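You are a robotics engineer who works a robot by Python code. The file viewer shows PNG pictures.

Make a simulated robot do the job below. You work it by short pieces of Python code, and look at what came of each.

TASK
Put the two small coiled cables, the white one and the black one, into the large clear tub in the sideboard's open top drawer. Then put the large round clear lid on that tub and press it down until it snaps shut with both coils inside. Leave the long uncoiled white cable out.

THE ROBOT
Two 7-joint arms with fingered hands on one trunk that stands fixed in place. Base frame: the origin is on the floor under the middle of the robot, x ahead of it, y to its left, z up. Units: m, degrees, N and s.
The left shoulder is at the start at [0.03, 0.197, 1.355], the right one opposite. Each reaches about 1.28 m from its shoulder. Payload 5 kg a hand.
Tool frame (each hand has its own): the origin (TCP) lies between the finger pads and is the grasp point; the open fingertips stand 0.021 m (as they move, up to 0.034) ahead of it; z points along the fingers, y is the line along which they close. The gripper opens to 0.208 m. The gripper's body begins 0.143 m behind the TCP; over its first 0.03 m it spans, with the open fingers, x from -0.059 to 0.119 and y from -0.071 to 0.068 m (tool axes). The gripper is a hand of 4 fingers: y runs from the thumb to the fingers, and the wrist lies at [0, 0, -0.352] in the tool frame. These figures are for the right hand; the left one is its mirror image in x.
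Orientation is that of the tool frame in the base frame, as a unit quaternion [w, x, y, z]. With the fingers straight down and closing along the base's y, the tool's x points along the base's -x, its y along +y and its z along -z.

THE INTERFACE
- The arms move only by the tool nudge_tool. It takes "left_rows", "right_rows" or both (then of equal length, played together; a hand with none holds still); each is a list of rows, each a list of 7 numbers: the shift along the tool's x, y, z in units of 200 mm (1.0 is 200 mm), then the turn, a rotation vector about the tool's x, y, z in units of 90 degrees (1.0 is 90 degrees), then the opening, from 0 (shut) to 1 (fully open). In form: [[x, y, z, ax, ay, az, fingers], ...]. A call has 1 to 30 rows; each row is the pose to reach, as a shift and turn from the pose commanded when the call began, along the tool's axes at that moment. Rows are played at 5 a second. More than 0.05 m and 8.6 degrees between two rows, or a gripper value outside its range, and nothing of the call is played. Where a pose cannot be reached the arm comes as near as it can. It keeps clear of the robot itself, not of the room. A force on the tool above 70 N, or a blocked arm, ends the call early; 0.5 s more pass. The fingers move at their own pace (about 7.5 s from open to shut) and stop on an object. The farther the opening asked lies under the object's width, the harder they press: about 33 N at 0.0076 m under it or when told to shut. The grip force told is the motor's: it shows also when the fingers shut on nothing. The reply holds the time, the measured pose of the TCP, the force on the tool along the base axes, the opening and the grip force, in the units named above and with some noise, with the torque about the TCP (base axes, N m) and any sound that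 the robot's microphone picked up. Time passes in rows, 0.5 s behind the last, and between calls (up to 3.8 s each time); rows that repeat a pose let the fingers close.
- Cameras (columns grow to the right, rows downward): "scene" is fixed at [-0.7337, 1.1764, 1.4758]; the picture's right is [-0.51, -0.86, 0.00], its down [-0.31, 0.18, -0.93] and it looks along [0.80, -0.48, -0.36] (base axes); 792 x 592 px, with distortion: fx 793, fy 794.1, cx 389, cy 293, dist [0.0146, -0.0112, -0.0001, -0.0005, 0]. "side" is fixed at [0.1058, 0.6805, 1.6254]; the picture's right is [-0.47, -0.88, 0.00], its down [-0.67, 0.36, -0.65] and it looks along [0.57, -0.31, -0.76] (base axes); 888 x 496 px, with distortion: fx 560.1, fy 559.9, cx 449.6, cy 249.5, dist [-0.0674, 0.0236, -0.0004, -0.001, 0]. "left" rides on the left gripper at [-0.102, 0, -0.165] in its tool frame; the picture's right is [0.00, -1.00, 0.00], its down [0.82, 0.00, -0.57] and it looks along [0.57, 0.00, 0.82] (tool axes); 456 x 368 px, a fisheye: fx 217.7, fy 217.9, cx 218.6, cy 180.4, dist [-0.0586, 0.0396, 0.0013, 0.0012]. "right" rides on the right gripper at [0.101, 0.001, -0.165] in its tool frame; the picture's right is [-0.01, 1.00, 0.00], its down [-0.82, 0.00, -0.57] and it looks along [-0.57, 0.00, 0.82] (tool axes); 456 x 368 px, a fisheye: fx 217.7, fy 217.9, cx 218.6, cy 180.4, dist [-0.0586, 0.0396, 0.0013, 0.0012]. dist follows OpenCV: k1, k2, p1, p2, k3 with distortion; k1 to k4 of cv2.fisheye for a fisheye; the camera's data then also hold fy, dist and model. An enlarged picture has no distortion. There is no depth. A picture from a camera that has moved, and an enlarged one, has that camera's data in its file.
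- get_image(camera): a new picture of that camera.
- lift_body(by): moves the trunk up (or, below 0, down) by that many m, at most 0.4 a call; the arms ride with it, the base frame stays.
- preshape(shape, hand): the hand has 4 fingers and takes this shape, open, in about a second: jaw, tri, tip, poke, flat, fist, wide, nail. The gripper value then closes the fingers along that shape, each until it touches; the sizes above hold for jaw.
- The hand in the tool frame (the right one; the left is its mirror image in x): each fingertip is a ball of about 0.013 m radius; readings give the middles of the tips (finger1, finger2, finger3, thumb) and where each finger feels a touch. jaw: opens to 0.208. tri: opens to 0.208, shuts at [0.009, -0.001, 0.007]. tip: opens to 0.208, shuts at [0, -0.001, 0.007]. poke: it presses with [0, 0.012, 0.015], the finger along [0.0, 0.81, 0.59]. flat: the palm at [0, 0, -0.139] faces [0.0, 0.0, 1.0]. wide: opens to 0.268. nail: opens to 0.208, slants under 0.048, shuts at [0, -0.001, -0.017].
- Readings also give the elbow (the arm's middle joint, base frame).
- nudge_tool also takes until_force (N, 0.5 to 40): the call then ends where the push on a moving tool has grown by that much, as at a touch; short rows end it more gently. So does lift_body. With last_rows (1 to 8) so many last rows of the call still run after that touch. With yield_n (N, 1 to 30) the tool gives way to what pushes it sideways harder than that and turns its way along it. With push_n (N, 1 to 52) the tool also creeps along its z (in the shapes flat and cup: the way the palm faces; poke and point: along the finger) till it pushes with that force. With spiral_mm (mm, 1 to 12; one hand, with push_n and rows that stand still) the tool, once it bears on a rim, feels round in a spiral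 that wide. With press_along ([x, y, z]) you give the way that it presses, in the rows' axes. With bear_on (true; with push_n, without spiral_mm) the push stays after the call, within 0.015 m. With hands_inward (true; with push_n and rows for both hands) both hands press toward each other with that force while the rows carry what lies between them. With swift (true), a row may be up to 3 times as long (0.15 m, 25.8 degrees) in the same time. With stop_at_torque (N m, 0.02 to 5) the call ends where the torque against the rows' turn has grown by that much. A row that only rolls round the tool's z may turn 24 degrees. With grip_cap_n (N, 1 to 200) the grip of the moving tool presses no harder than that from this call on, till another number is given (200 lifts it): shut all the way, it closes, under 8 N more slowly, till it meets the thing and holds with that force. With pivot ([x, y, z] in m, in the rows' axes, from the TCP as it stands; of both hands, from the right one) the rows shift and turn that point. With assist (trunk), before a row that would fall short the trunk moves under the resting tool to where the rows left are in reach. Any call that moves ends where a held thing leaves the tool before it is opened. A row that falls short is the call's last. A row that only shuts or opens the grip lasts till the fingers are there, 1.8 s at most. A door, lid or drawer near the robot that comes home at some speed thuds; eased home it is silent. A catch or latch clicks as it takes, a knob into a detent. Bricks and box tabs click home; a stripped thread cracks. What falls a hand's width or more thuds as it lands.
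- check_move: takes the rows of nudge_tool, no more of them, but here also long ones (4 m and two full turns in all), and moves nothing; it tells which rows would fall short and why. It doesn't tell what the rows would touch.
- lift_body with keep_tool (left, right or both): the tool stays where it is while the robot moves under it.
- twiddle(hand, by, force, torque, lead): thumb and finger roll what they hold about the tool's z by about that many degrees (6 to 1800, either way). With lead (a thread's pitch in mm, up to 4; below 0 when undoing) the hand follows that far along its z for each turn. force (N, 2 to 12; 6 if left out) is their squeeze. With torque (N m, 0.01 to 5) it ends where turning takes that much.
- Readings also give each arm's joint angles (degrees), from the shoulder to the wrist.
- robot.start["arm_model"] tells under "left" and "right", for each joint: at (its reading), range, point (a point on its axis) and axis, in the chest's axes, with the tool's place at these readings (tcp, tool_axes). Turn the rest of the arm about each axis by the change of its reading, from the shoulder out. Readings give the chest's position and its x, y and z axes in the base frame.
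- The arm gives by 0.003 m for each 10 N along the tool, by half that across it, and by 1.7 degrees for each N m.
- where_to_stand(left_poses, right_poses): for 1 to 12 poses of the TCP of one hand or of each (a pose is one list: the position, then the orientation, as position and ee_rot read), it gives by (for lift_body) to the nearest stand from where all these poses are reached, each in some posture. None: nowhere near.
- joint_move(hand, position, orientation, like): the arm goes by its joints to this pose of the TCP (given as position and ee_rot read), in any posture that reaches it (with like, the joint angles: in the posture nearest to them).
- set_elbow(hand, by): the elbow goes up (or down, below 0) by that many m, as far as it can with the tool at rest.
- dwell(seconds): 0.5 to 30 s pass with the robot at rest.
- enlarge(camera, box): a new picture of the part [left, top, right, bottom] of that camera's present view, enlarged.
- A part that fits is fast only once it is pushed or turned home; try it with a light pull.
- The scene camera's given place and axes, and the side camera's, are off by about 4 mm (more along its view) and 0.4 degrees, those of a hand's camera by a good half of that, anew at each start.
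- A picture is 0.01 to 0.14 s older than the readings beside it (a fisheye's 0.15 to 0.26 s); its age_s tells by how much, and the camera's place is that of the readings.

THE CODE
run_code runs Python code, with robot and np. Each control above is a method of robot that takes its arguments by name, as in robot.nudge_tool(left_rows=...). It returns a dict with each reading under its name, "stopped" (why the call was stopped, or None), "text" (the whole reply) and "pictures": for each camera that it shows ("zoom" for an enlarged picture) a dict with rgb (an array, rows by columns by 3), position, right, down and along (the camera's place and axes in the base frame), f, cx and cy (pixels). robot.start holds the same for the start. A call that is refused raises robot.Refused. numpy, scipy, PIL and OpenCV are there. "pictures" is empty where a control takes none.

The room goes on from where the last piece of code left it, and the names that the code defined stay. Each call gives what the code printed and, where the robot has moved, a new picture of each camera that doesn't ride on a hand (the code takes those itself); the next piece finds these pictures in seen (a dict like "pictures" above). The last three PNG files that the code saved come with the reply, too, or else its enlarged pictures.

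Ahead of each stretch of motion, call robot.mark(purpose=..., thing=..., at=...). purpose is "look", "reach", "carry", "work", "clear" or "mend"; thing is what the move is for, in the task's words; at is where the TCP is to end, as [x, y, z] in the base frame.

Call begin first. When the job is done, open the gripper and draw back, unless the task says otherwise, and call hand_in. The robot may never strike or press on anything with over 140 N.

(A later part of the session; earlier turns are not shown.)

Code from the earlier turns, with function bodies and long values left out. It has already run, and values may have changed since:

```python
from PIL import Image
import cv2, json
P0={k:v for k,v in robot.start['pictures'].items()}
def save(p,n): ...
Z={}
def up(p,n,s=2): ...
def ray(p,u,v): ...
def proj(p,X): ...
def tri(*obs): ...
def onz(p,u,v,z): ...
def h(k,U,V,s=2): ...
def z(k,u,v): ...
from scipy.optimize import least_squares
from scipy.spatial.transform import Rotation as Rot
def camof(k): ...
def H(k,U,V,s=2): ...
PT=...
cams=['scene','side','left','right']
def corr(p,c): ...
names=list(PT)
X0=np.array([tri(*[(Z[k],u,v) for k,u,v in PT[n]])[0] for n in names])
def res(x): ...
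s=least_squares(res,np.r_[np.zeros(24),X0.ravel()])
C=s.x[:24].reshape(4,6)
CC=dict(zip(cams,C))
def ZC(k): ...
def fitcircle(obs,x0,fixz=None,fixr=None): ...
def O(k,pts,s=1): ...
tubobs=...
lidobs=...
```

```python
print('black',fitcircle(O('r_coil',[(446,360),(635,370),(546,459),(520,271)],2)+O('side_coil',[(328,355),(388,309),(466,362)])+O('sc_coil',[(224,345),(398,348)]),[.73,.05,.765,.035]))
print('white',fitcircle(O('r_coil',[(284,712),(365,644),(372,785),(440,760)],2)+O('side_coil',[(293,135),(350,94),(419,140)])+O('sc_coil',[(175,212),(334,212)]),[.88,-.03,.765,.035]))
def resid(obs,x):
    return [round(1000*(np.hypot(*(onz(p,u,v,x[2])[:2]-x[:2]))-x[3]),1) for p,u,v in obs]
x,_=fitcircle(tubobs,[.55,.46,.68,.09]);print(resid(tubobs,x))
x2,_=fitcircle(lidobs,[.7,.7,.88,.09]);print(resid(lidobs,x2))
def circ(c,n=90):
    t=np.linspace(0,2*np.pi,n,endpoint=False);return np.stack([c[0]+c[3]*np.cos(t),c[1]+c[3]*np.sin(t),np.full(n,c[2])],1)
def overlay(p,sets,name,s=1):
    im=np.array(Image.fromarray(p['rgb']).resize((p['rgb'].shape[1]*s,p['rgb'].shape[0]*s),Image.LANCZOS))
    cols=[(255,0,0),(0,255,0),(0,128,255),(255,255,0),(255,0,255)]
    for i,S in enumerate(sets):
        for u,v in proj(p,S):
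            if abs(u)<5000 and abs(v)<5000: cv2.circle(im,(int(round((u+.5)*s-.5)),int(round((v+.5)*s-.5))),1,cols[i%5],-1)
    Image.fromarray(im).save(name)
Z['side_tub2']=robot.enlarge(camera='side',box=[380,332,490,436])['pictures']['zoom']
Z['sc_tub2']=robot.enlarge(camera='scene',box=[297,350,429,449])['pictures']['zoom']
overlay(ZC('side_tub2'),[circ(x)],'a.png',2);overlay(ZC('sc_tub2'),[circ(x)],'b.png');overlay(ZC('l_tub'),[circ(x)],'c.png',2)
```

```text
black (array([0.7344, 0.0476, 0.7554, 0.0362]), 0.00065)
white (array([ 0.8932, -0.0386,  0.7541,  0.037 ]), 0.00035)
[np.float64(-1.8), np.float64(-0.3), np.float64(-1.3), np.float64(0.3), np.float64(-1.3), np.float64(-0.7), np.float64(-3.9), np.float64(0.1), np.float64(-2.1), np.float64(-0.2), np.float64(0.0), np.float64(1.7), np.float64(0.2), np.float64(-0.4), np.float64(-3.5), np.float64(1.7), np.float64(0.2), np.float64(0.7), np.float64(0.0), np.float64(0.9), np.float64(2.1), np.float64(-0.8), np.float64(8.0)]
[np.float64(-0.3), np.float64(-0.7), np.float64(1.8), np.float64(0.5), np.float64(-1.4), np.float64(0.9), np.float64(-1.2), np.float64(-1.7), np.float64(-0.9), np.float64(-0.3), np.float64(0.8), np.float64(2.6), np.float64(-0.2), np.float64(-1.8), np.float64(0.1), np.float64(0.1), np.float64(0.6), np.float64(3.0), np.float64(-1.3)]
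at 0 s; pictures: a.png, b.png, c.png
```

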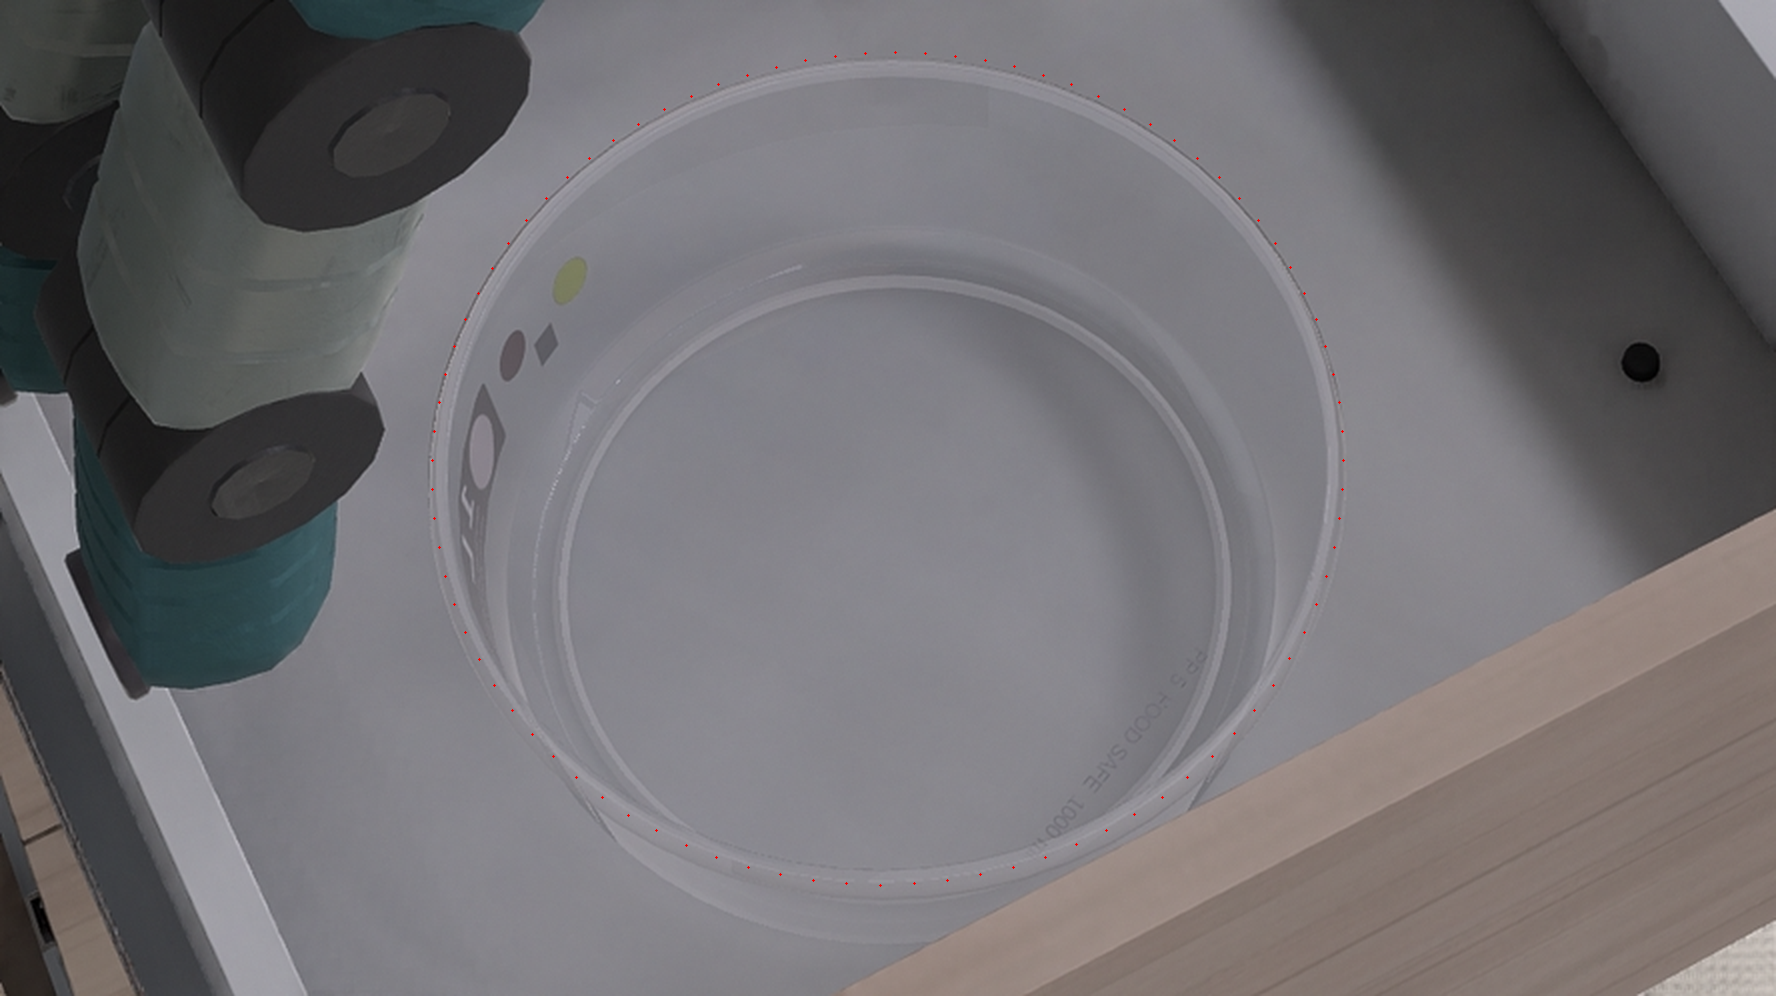

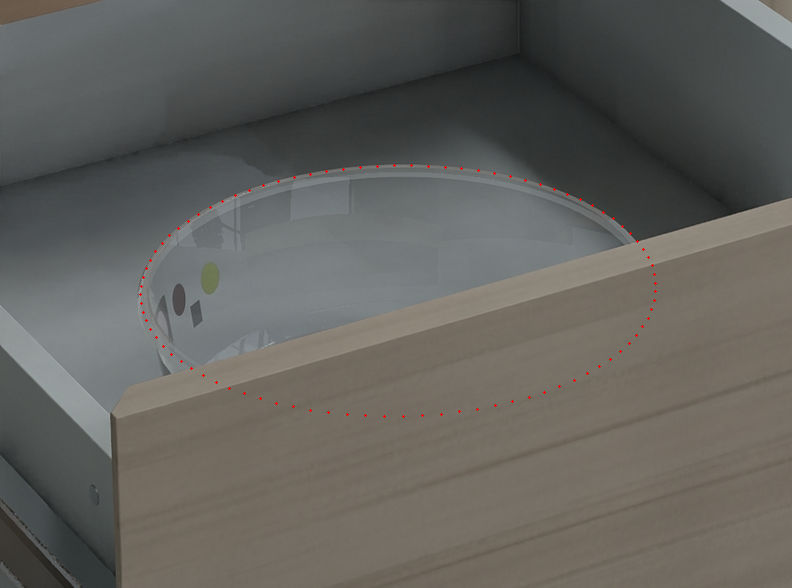

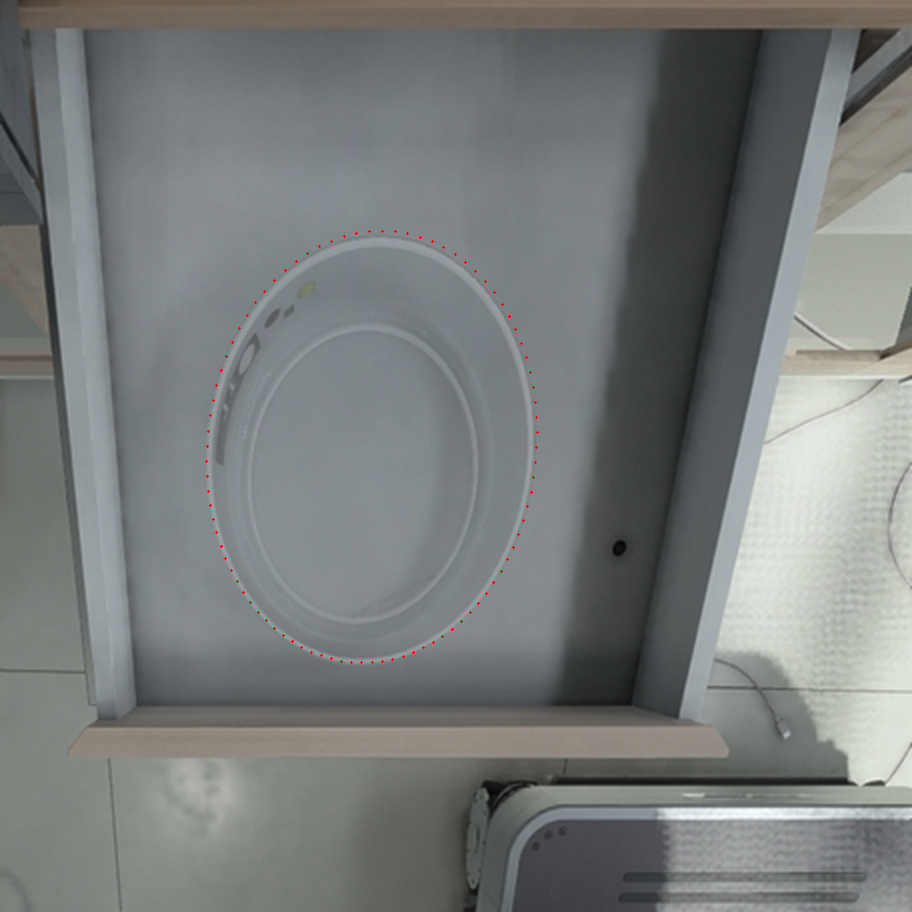

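```python
def Rdown(yaw):
    # yaw: heading of the tool's y axis in the base frame, degrees
    return Rot.from_euler('z',yaw-90,degrees=True)*Rot.from_quat([0,1,0,0])
def q_of(R): q=R.as_quat();return [q[3],q[0],q[1],q[2]]
def R_of(q): return Rot.from_quat([q[1],q[2],q[3],q[0]])
def pose(p,yaw): return [float(a) for a in list(p)+q_of(Rdown(yaw))]
rp=[pose([.734,.048,.78],160),pose([.893,-.039,.78],90),pose([.893,-.039,.88],90),pose([.575,.47,.645],90),pose([.56,.49,.645],160),pose([.56,.47,.87],130)]
lp=[pose([.751,.722,.88],90),pose([.751,.722,.98],90),pose([.751,.722,.88],50),pose([.555,.47,.68],90),pose([.555,.47,.68],50),pose([.555,.47,.95],90)]
print(robot.where_to_stand(right_poses=rp)['text'])
print(robot.where_to_stand(left_poses=lp)['text'])
print(robot.where_to_stand(left_poses=lp,right_poses=rp)['text'])
# drawer geometry
L=ZC('l_tub')
def hz(k,U,V,zz,s=2): return onz(ZC(k),(U+.5)/s-.5,(V+.5)/s-.5,zz)
print('side wall top front R',tri((L,680/2,718/2),(ZC('side_tub'),682,240)))
for n,U,V,zz in [('Lwall in',115,715,.713),('Lwall in back',60,35,.713),('Lwall out',97,715,.713),('Rwall in',680,718,.713),('front in',400,726,.7305),('floor L',135,705,.607),('floor R',632,705,.607),('top edge',400,27,.746)]: print(n,hz('l_tub',U,V,zz))
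print('rail',tri((ZC('sc_coil'),203,86),(corr(P0['right'],CC['right']),318/2,427/2)))
```

```text
by: None
by: None
by: None
side wall top front R (array([0.4414, 0.2898, 0.7216]), [0.0007, 0.0007])
Lwall in [0.4414 0.6153 0.713 ]
Lwall in back [0.6918 0.613  0.713 ]
Lwall out [0.4413 0.6258 0.713 ]
Rwall in [0.4408 0.286  0.713 ]
front in [0.438  0.4512 0.7305]
floor L [0.4374 0.6178 0.607 ]
floor R [0.4384 0.2787 0.607 ]
top edge [0.6834 0.4729 0.746 ]
rail (array([ 1.0555, -0.1165,  0.756 ]), [0.0086, 0.0086])
at 0 s; pictures: scene, side
```

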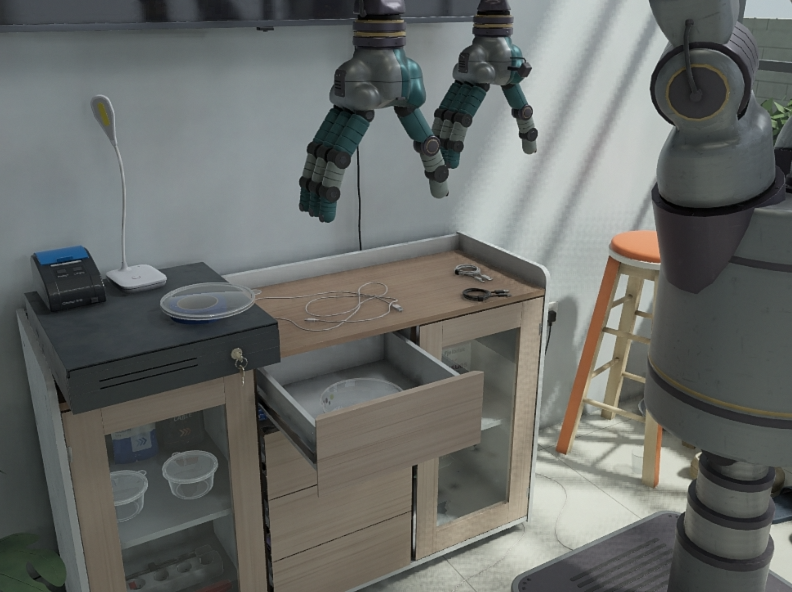

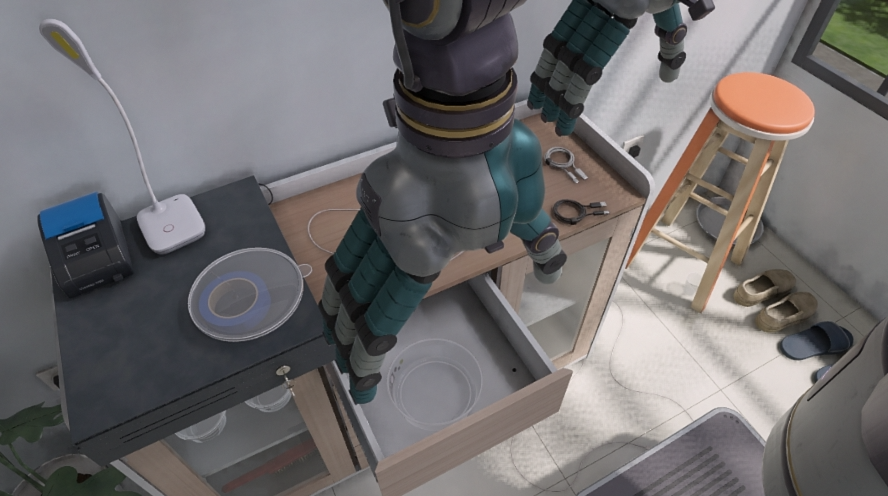

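```python
for p in rp: print('R',np.round(p[:3],3),robot.where_to_stand(right_poses=[p])['text'],'| by left:',robot.where_to_stand(left_poses=[p])['text'])
for p in lp: print('L',np.round(p[:3],3),robot.where_to_stand(left_poses=[p])['text'])
AM=robot.start['arm_model']
for hnd in AM:
    pts=np.array(AM[hnd]['point']);print(hnd,np.linalg.norm(pts[3]-pts[1]),np.linalg.norm(pts[5]-pts[3]))
```

```text
R [0.734 0.048 0.78 ] by: -0.2 | by left: by: None
R [ 0.893 -0.039  0.78 ] by: -0.2 | by left: by: None
R [ 0.893 -0.039  0.88 ] by: -0.1 | by left: by: None
R [0.575 0.47  0.645] by: -0.2 | by left: by: 0.0
R [0.56  0.49  0.645] by: None | by left: by: 0.0
R [0.56 0.47 0.87] by: -0.1 | by left: by: 0.0
L [0.751 0.722 0.88 ] by: None
L [0.751 0.722 0.98 ] by: None
L [0.751 0.722 0.88 ] by: None
L [0.555 0.47  0.68 ] by: 0.0
L [0.555 0.47  0.68 ] by: 0.0
L [0.555 0.47  0.95 ] by: 0.0
left 0.48033360282203863 0.4437170044070882
right 0.48030344575070455 0.4436601627372014
at 0 s; pictures: scene, side
```

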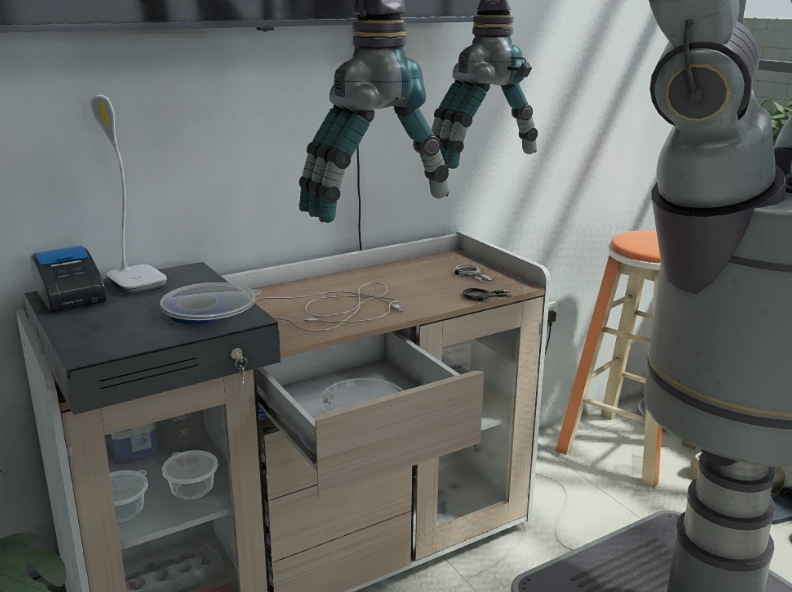

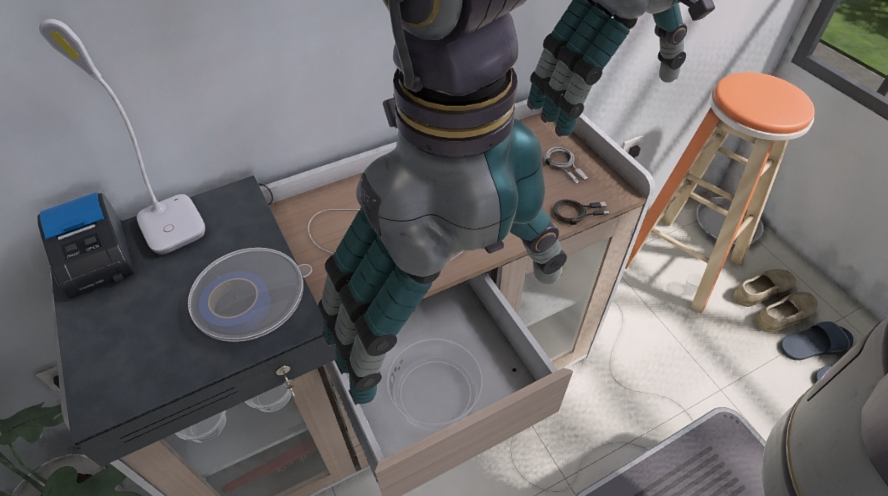

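```python
S=robot.start
cur={h_:(np.array(S[h_+'_position']),R_of(S[h_+'_ee_rot'])) for h_ in ['left','right']}
def row(hand,p,R,g,base=None):
    p0,R0=base or cur[hand]
    d=R0.inv().apply(np.array(p)-p0)/.2
    r=np.degrees((R0.inv()*R).as_rotvec())/90
    return [float(a) for a in list(d)+list(r)+[g]]
def chk(hand,lst):
    return robot.check_move(**{hand+'_rows':[row(hand,p,R,1) for p,R in lst]})['text']
print(chk('right',[([.734,.048,.78],Rdown(160))]))
print(chk('right',[([.893,-.039,.78],Rdown(90))]))
print(chk('left',[([.751,.722,.98],Rdown(90)),([.751,.722,.88],Rdown(90))]))
print(chk('left',[([.751,.722,.98],Rdown(125)),([.751,.722,.88],Rdown(125))]))
print(chk('left',[([.751,.722,.98],Rdown(36)),([.751,.722,.88],Rdown(36))]))
```

```text
every row is in reach
right fingertips at the last pose, as now bent (base frame): [[0.611, 0.051, 0.772], [0.624, 0.086, 0.772], [0.636, 0.121, 0.772], [0.845, 0.006, 0.775]]
every row is in reach
right fingertips at the last pose, as now bent (base frame): [[0.855, 0.076, 0.772], [0.892, 0.076, 0.772], [0.929, 0.076, 0.772], [0.892, -0.159, 0.775]]
every row is in reach
left fingertips at the last pose, as now bent (base frame): [[0.787, 0.838, 0.874], [0.75, 0.838, 0.874], [0.713, 0.838, 0.874], [0.75, 0.601, 0.875]]
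every row is in reach
left fingertips at the last pose, as now bent (base frame): [[0.713, 0.838, 0.874], [0.683, 0.817, 0.874], [0.652, 0.796, 0.874], [0.819, 0.623, 0.875]]
every row is in reach
left fingertips at the last pose, as now bent (base frame): [[0.866, 0.76, 0.873], [0.844, 0.79, 0.873], [0.823, 0.82, 0.874], [0.653, 0.651, 0.876]]
at 0 s; pictures: scene, side
```

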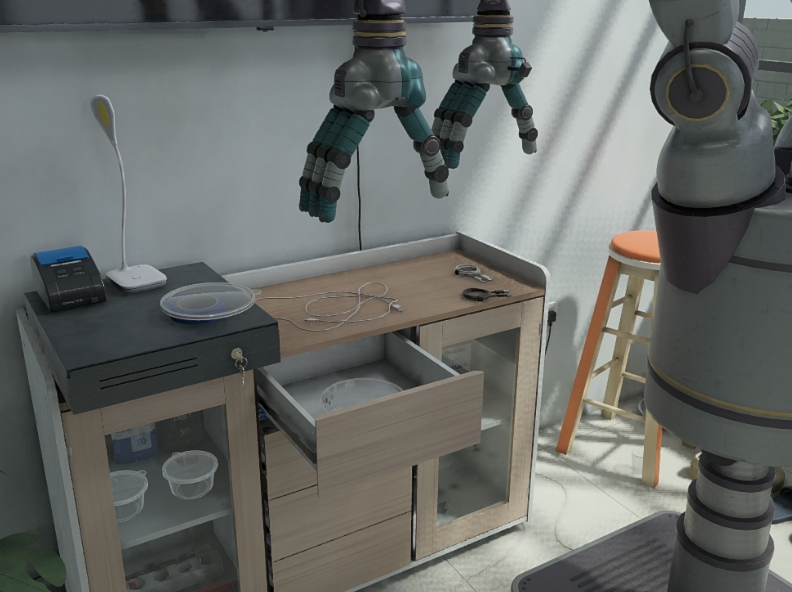

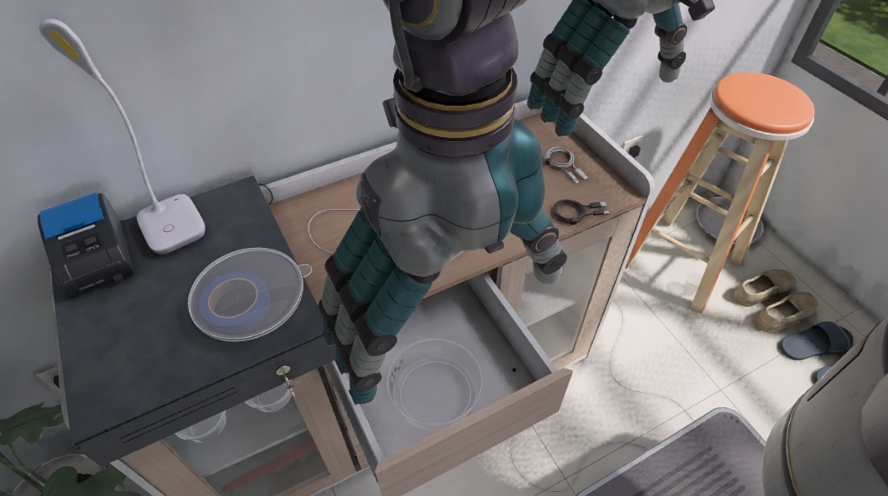

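```python
dz=np.array([0,0,.15])
Lh=[([.70,.72,1.0],Rdown(60))]*7
for yaw in [160,90,45]:
    Rh=[([.734,.048,.78],Rdown(160)),([.734,.048,.86],Rdown(160)),([.575,.47,.86],Rdown(yaw)),([.575,.47,.64],Rdown(yaw)),([.575,.47,.86],Rdown(yaw)),([.893,-.039,.88],Rdown(90)),([.893,-.039,.78],Rdown(90))]
    print(yaw,robot.check_move(left_rows=[row('left',p+dz,R,1) for p,R in Lh],right_rows=[row('right',p+dz,R,1) for p,R in Rh])['text'])
Z['sc_b']=robot.enlarge(camera='scene',box=[450,255,516,310])['pictures']['zoom'];save(Z['sc_b'],'a.png')
Z['side_b']=robot.enlarge(camera='side',box=[535,140,615,230])['pictures']['zoom'];up(Z['side_b'],'b.png')
```

```text
160 every row is in reach
left fingertips at the last pose, as now bent (base frame): [[0.79, 0.801, 1.144], [0.758, 0.82, 1.144], [0.726, 0.838, 1.144], [0.639, 0.615, 1.146]]
right fingertips at the last pose, as now bent (base frame): [[0.855, 0.075, 0.922], [0.892, 0.075, 0.922], [0.929, 0.076, 0.922], [0.892, -0.16, 0.925]]
90 every row is in reach
left fingertips at the last pose, as now bent (base frame): [[0.79, 0.801, 1.144], [0.758, 0.82, 1.144], [0.726, 0.838, 1.144], [0.639, 0.615, 1.146]]
right fingertips at the last pose, as now bent (base frame): [[0.855, 0.075, 0.922], [0.892, 0.075, 0.922], [0.929, 0.076, 0.922], [0.892, -0.16, 0.925]]
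45 every row is in reach
left fingertips at the last pose, as now bent (base frame): [[0.79, 0.801, 1.144], [0.758, 0.82, 1.144], [0.726, 0.838, 1.144], [0.639, 0.615, 1.146]]
right fingertips at the last pose, as now bent (base frame): [[0.855, 0.075, 0.922], [0.892, 0.075, 0.922], [0.929, 0.076, 0.922], [0.892, -0.16, 0.925]]
at 0 s; pictures: scene, side, a.png, b.png
```

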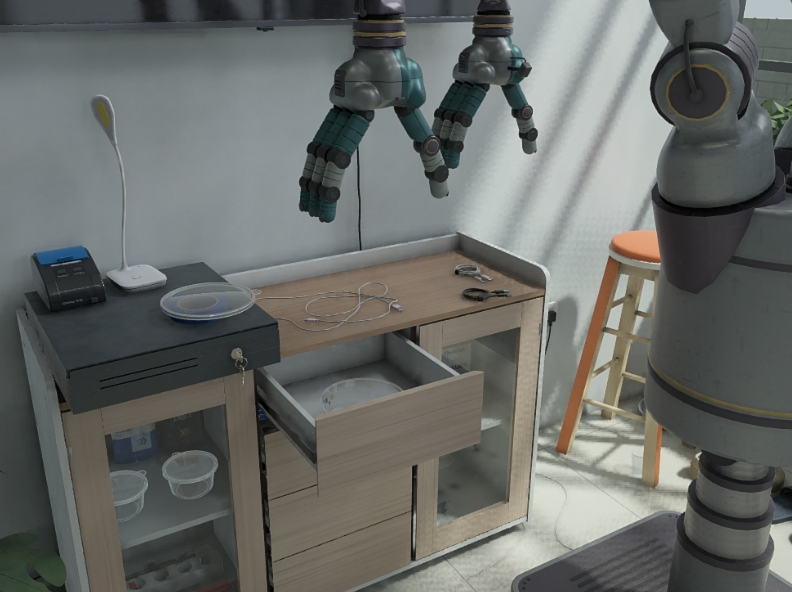

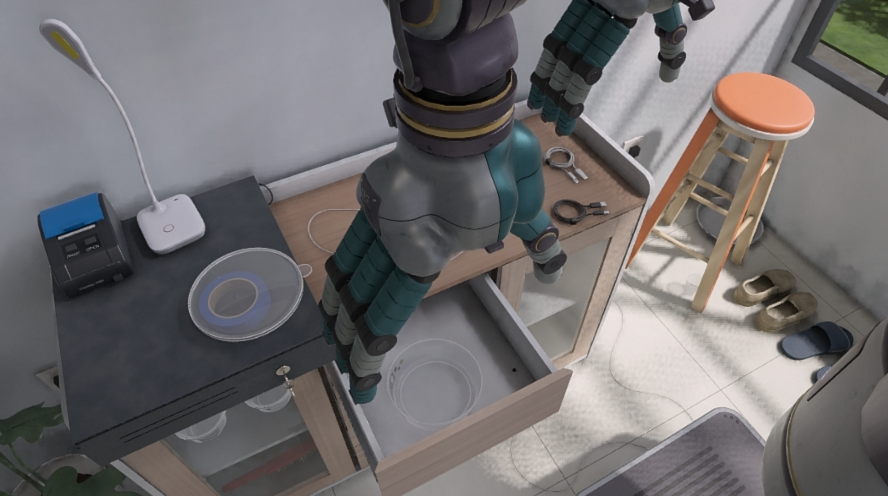

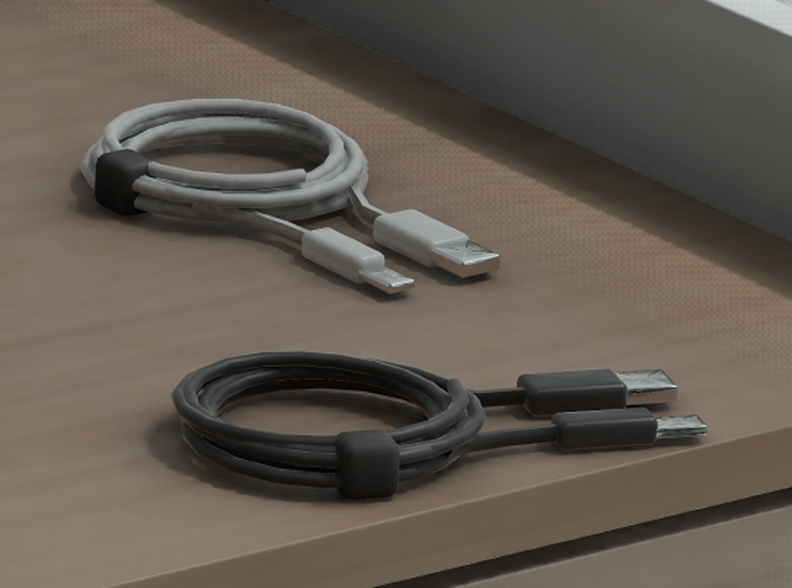

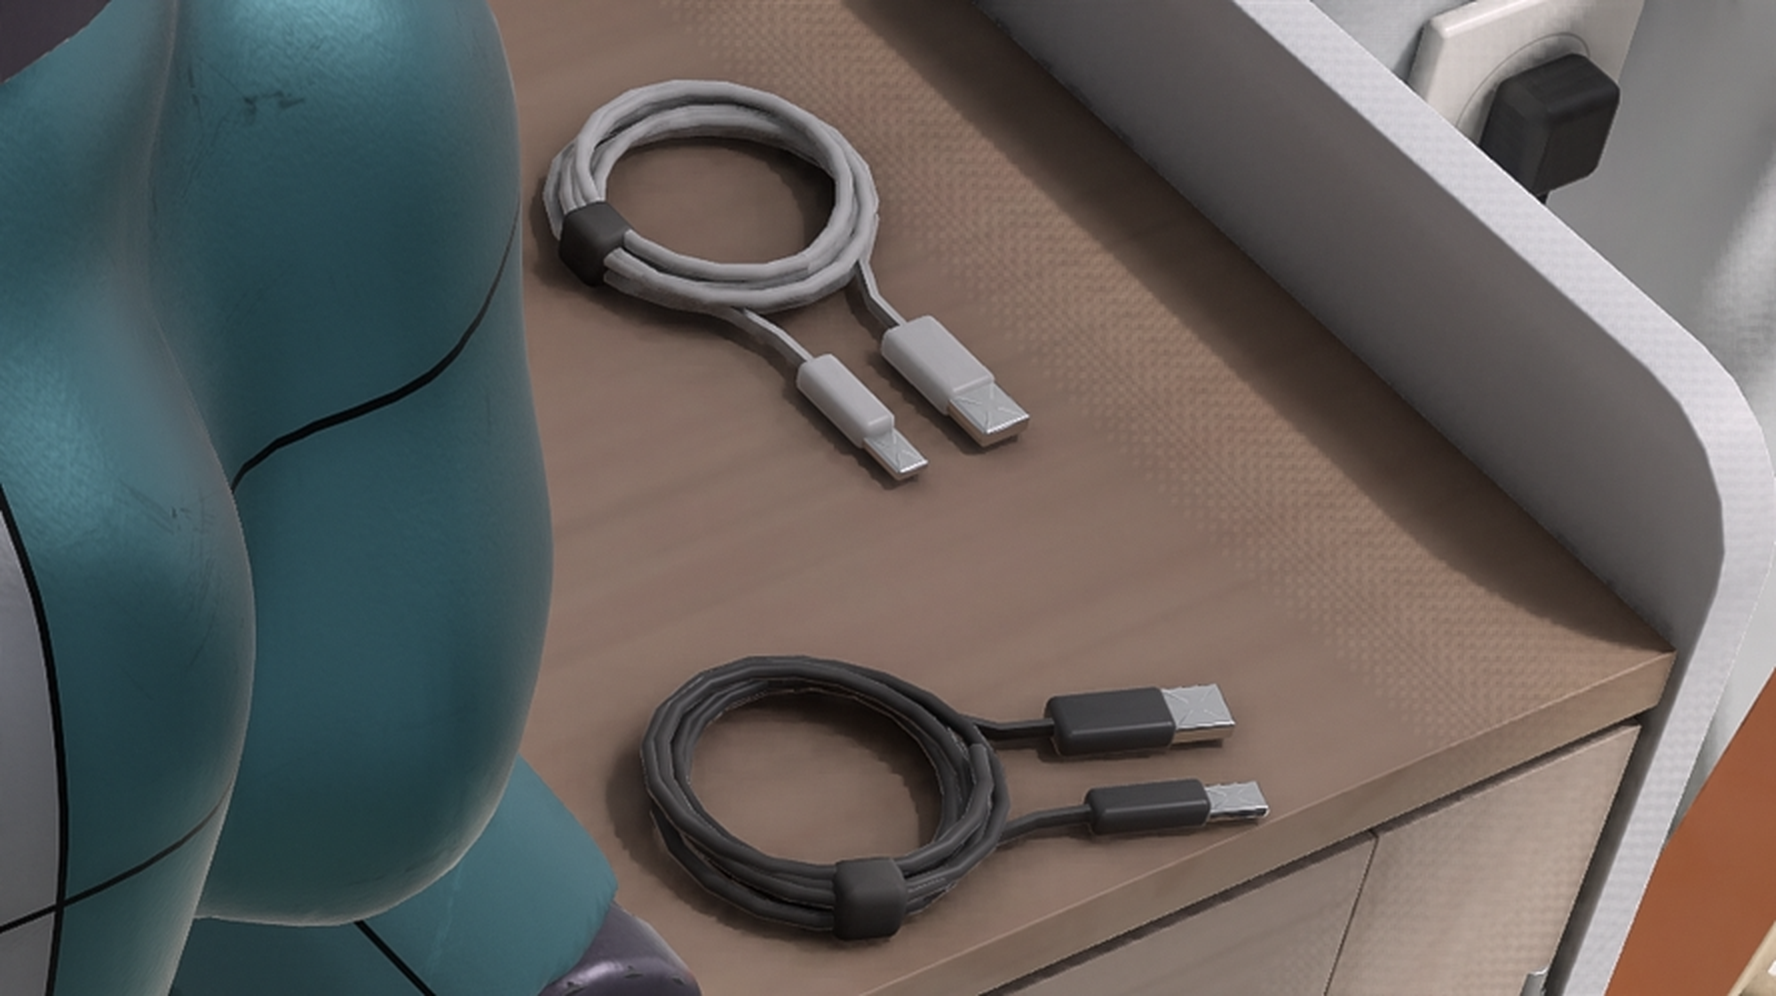

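```python
last=S
def show(r,hands=('left','right')):
    global last; last=r
    print('t',r['time'],'stopped:',r['stopped'])
    for h_ in hands:
        print(h_,'pos',r[h_+'_position'],'rot',r[h_+'_ee_rot'],'F',r[h_+'_ft_force'],'T',r[h_+'_ft_torque'],'w',r[h_+'_gripper_width'],'gf',r[h_+'_finger_force'])
        print('  tips',r[h_+'_fingertips'],'q',r[h_+'_joint angles'],'elbow',r[h_+'_elbow'])
    for k in r:
        if k not in S: print('  ',k,':',r[k])
robot.mark(purpose='reach',thing='the small coiled white cable',at=[0.893,-0.039,0.78])
r=robot.lift_body(by=-0.15);show(r)
r=robot.preshape(shape='tip',hand='right');print(r['text']);last=r
Z['sc_h']=robot.enlarge(camera='scene',box=[400,60,600,240])['pictures']['zoom'];save(Z['sc_h'],'a.png')
Z['l_tub2']=robot.enlarge(camera='left',box=[190,0,300,90])['pictures']['zoom'];up(Z['l_tub2'],'b.png')
rr=robot.get_image(camera='right')['pictures']['right'];uv=proj(rr,[[.81,0,.75]])[0];print(uv)
Z['r_coil2']=robot.enlarge(camera='right',box=[int(uv[0]-65),int(uv[1]-65),int(uv[0]+65),int(uv[1]+65)])['pictures']['zoom'];up(Z['r_coil2'],'c.png')
```

```text
t 2.4 stopped: None
left pos [0.3939, 0.52, 0.9905] rot [0.0, 0.0, 1.0, -0.001] F [-0.1, 0.5, 0.3] T [0.03, -0.04, 0.0] w 0.2076 gf 0.1
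  tips [[-0.036, 0.1164, 0.0084], [-0.0004, 0.1172, 0.0082], [0.037, 0.1174, 0.0076], [0.0004, -0.1199, 0.0055]] q [31.4, 2.4, -3.8, 124.8, -23.7, 43.3, 70.8] elbow [0.0817, 0.3929, 1.6397]
right pos [0.6448, 0.1034, 0.9853] rot [-0.001, 0.001, 1.0, -0.001] F [0.7, 0.1, 0.7] T [-0.01, -0.02, 0.01] w 0.2081 gf 0.0
  tips [[0.0362, 0.1159, 0.0089], [0.0, 0.1166, 0.0091], [-0.0375, 0.1154, 0.0093], [-0.0003, -0.1189, 0.0058]] q [-22.1, 43.7, 8.6, 93.6, -28.5, 56.7, -42.4] elbow [0.3616, -0.1723, 1.5513]
time: 3.3
left_position: [0.3938, 0.52, 0.9902]
left_ee_rot: [0.0, 0.0, 1.0, -0.001]
left_ft_force: [0.5, 0.2, -0.3]
left_ft_torque: [0.0, -0.03, 0.02]
left_gripper_width: 0.2076
left_finger_force: 0.0
left_shape: jaw
left_fingertips: [[-0.036, 0.1164, 0.0084], [-0.0004, 0.1172, 0.0082], [0.037, 0.1174, 0.0076], [0.0004, -0.1199, 0.0055]]
left_joint angles: [31.4, 2.4, -3.8, 124.8, -23.7, 43.3, 70.8]
left_elbow: [0.0828, 0.3918, 1.6383]
right_position: [0.6449, 0.1033, 0.9849]
right_ee_rot: [-0.001, 0.001, 1.0, -0.001]
right_ft_force: [-0.6, -0.4, -0.4]
right_ft_torque: [0.06, 0.01, 0.01]
right_gripper_width: 0.2081
right_finger_force: 0.0
right_shape: tip
right_fingertips: [[0.0368, 0.1625, -0.017], [0.0, 0.1166, 0.0091], [-0.037, 0.1617, -0.0178], [0.0006, -0.1202, 0.0064]]
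right_joint angles: [-22.1, 43.7, 8.6, 93.6, -28.4, 56.6, -42.4]
right_elbow: [0.359, -0.1714, 1.5498]
trunk travel left (down, up): [-0.058, 0.432]
chest position: [0.0038, 0.0015, 1.2035]
chest axes: [[1.0, 0.0, -0.0031], [0.0, 1.0, -0.0019], [0.0031, 0.0019, 1.0]]
[173.39012664 176.66121941]
at 3 s; pictures: scene, side, a.png, b.png, c.png
```

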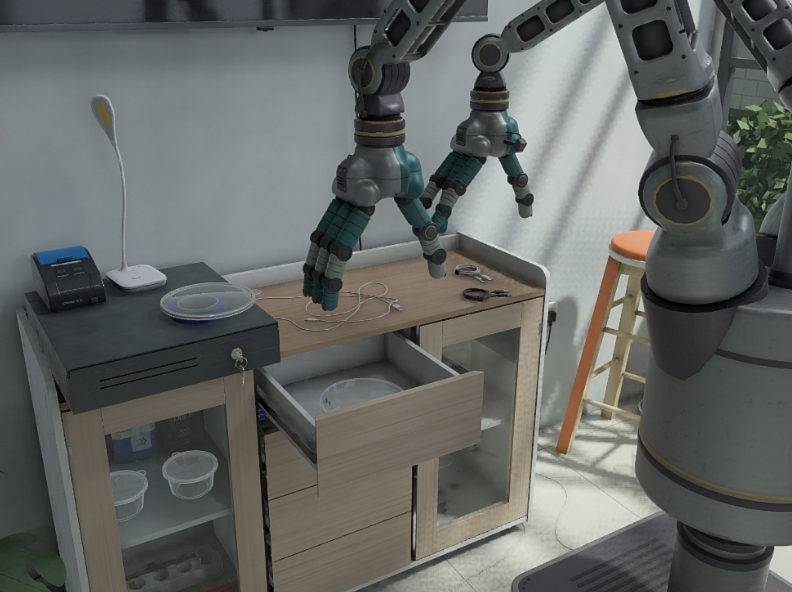

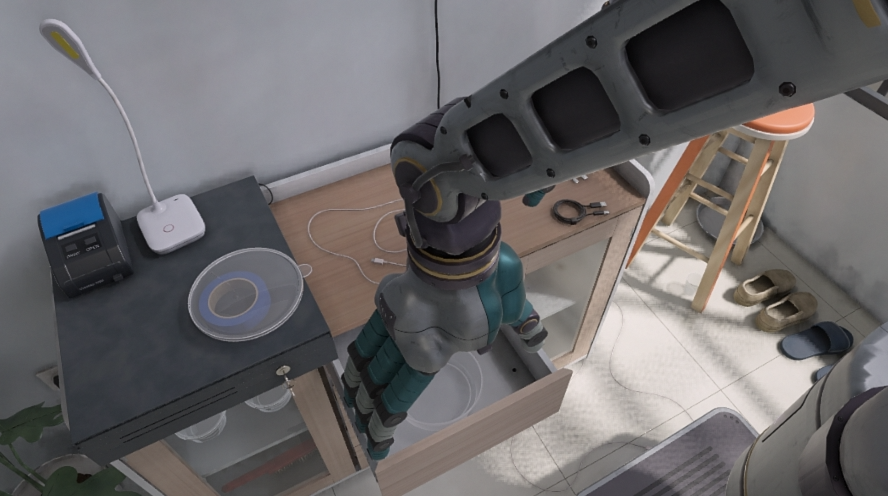

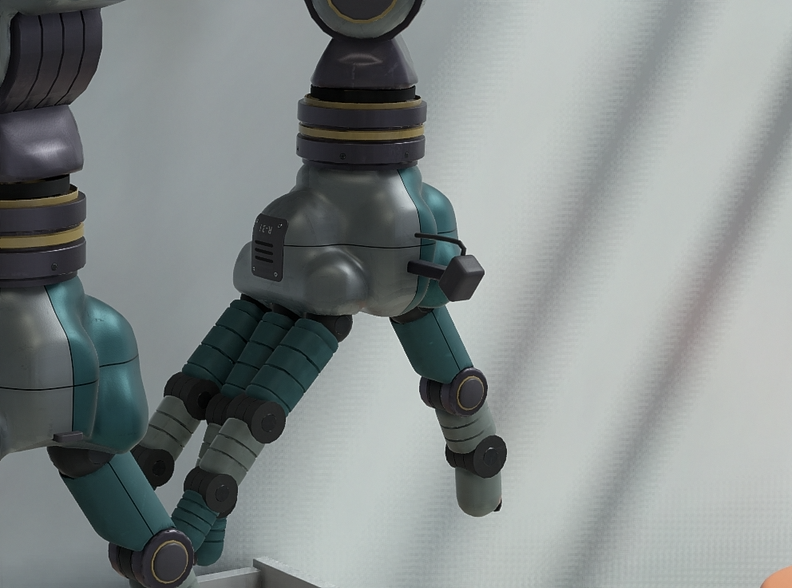

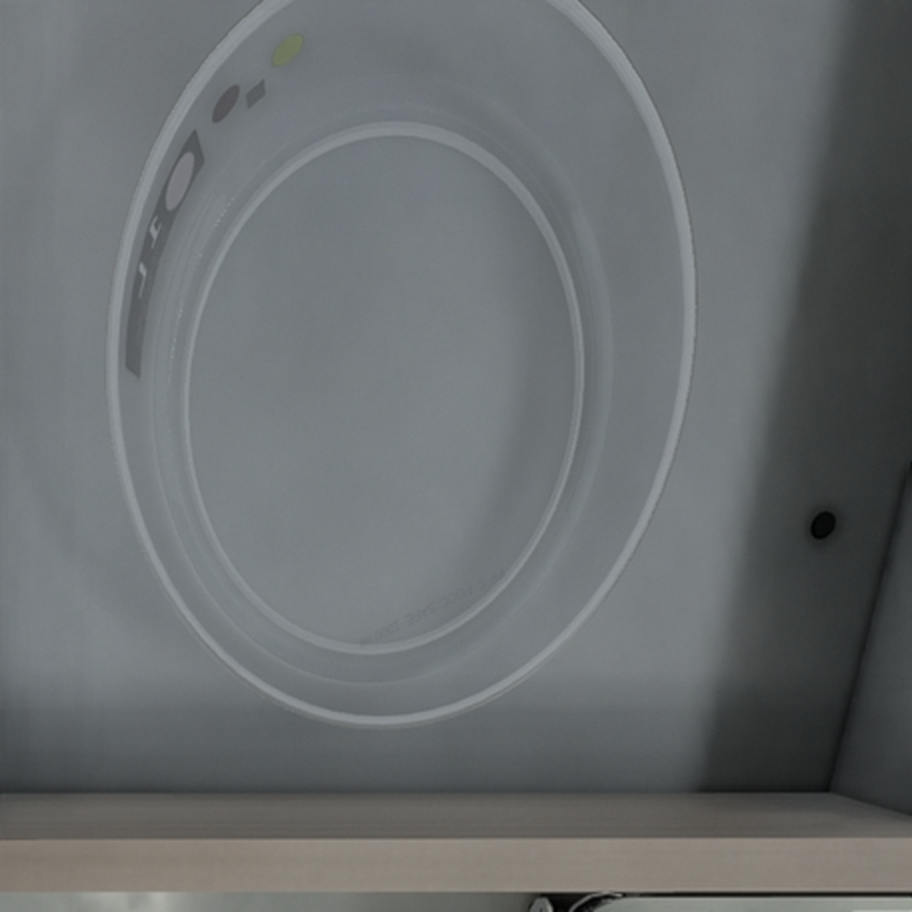

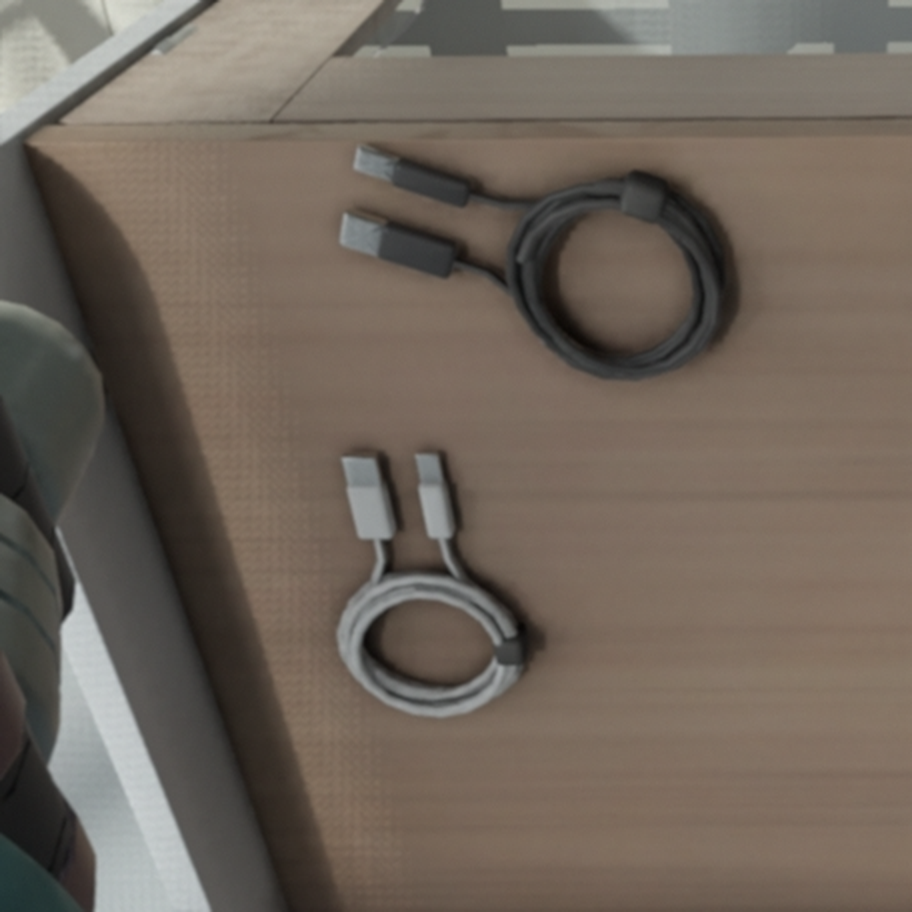

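```python
from scipy.spatial.transform import Slerp
W=.208
def sync(r,hands=('left','right')):
    for h_ in hands: cur[h_]=(np.array(r[h_+'_position']),R_of(r[h_+'_ee_rot']))
def polypath(pts,blend=.05):
    pts=[np.array(p,float) for p in pts];out=[pts[0]]
    for i in range(1,len(pts)-1):
        a,b,c=pts[i-1],pts[i],pts[i+1]
        la,lc=np.linalg.norm(a-b),np.linalg.norm(c-b)
        p0=b+(a-b)/la*min(blend,la*(.6 if i==1 else .5));p2=b+(c-b)/lc*min(blend,lc*(.6 if i==len(pts)-2 else .5))
        out+=[(1-t)**2*p0+2*t*(1-t)*b+t*t*p2 for t in np.linspace(0,1,15)]
    out.append(pts[-1]);out=np.array(out)
    s=np.r_[0,np.cumsum(np.linalg.norm(np.diff(out,axis=0),axis=1))]
    return out,s
def ease(n,ramp=.3):
    t=(np.arange(n)+.5)/n;v=np.sin(np.pi/2*np.clip(np.minimum(t,1-t)/ramp,0,1));return np.cumsum(v)/v.sum()
def mkrows(hand,pts,R1,g,n,blend=.05,rot=(0,1),ramp=.3):
    p0,R0=cur[hand];out,s=polypath([p0]+list(pts),blend);e=ease(n,ramp)
    sl=Slerp([0,1],Rot.concatenate([R0,R1]));rows=[]
    for i,f in enumerate(e):
        p=[np.interp(f*s[-1],s,out[:,k]) for k in range(3)]
        u=np.clip((f-rot[0])/(rot[1]-rot[0]),0,1)
        rows.append(row(hand,p,sl(u),float(g[i] if hasattr(g,'__len__') else g)))
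    return rows
def go(hand,pts,R1,g,n,blend=.05,rot=(0,1),ramp=.3,check=True,**kw):
    rows=mkrows(hand,pts,R1,g,n,blend,rot,ramp)
    if check:
        t=robot.check_move(**{hand+'_rows':rows})['text']
        if not t.startswith('every row'): raise RuntimeError(t)
    r=robot.nudge_tool(**{hand+'_rows':rows},**kw);sync(r);show(r,[hand]);return r
def zoomat(cam,X,half,key=None,name=None,s=2):
    p=robot.get_image(camera=cam)['pictures'][cam];u,v=proj(corr(p,CC[cam]) if cam in('scene','side') else p,[X])[0]
    Hh,Ww=p['rgb'].shape[:2]
    box=[int(max(0,u-half)),int(max(0,v-half)),int(min(Ww,u+half)),int(min(Hh,v+half))]
    q=robot.enlarge(camera=cam,box=box)['pictures']['zoom']
    if cam in('left','right'): q['tool']=cur[cam]
    if key: Z[key]=q
    if name: up(q,name,s)
    return q
sync(last)
for k in ['l_tub2','r_coil2']: Z[k]['tool']=cur[camof(k)]
r=robot.preshape(shape='jaw',hand='right');sync(r)
robot.mark(purpose='reach',thing='the large round clear lid',at=[0.751,0.722,0.99])
r=go('left',[[.751,.722,.99]],Rdown(60),1,14)
robot.mark(purpose='reach',thing='the small coiled white cable',at=[0.879,-0.039,0.78])
r=go('right',[[.879,-.039,.90],[.879,-.039,.84]],Rdown(90),.092/W,20)
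zoomat('right',[.87,-.039,.755],70,'r_w1','a.png');zoomat('scene',[.879,-.039,.80],55,'sc_w1','b.png',1);zoomat('left',[.751,.722,.87],95,'l_lid1','c.png');
```

```text
t 8.2 stopped: None
left pos [0.7508, 0.7234, 0.9944] rot [-0.001, 0.257, 0.966, -0.001] F [0.8, -0.3, 0.0] T [-0.01, -0.01, -0.02] w 0.2076 gf 0.0
  tips [[-0.036, 0.1164, 0.0084], [-0.0004, 0.1172, 0.0082], [0.037, 0.1174, 0.0076], [0.0004, -0.1199, 0.0055]] q [31.9, 51.2, 1.2, 37.8, -18.3, 80.5, 30.3] elbow [0.3716, 0.4845, 1.3834]
   left joints allow a turn about the tool's z of : [210.0, -150.0]
t 13.4 stopped: None
right pos [0.8789, -0.0397, 0.8414] rot [-0.001, 0.001, 1.0, -0.001] F [-0.4, 0.2, -0.4] T [0.02, -0.08, 0.02] w 0.0912 gf 0.0
  tips [[0.0364, 0.0573, 0.0083], [0.0007, 0.0591, 0.0088], [-0.0371, 0.0579, 0.0083], [-0.0006, -0.0611, 0.0056]] q [-6.7, 67.8, 6.8, 55.0, -29.4, 63.9, -65.9] elbow [0.4847, -0.1873, 1.3581]
   right joints allow a turn about the tool's z of : [270.0, -110.0]
at 13 s; pictures: scene, side, a.png, b.png, c.png
```

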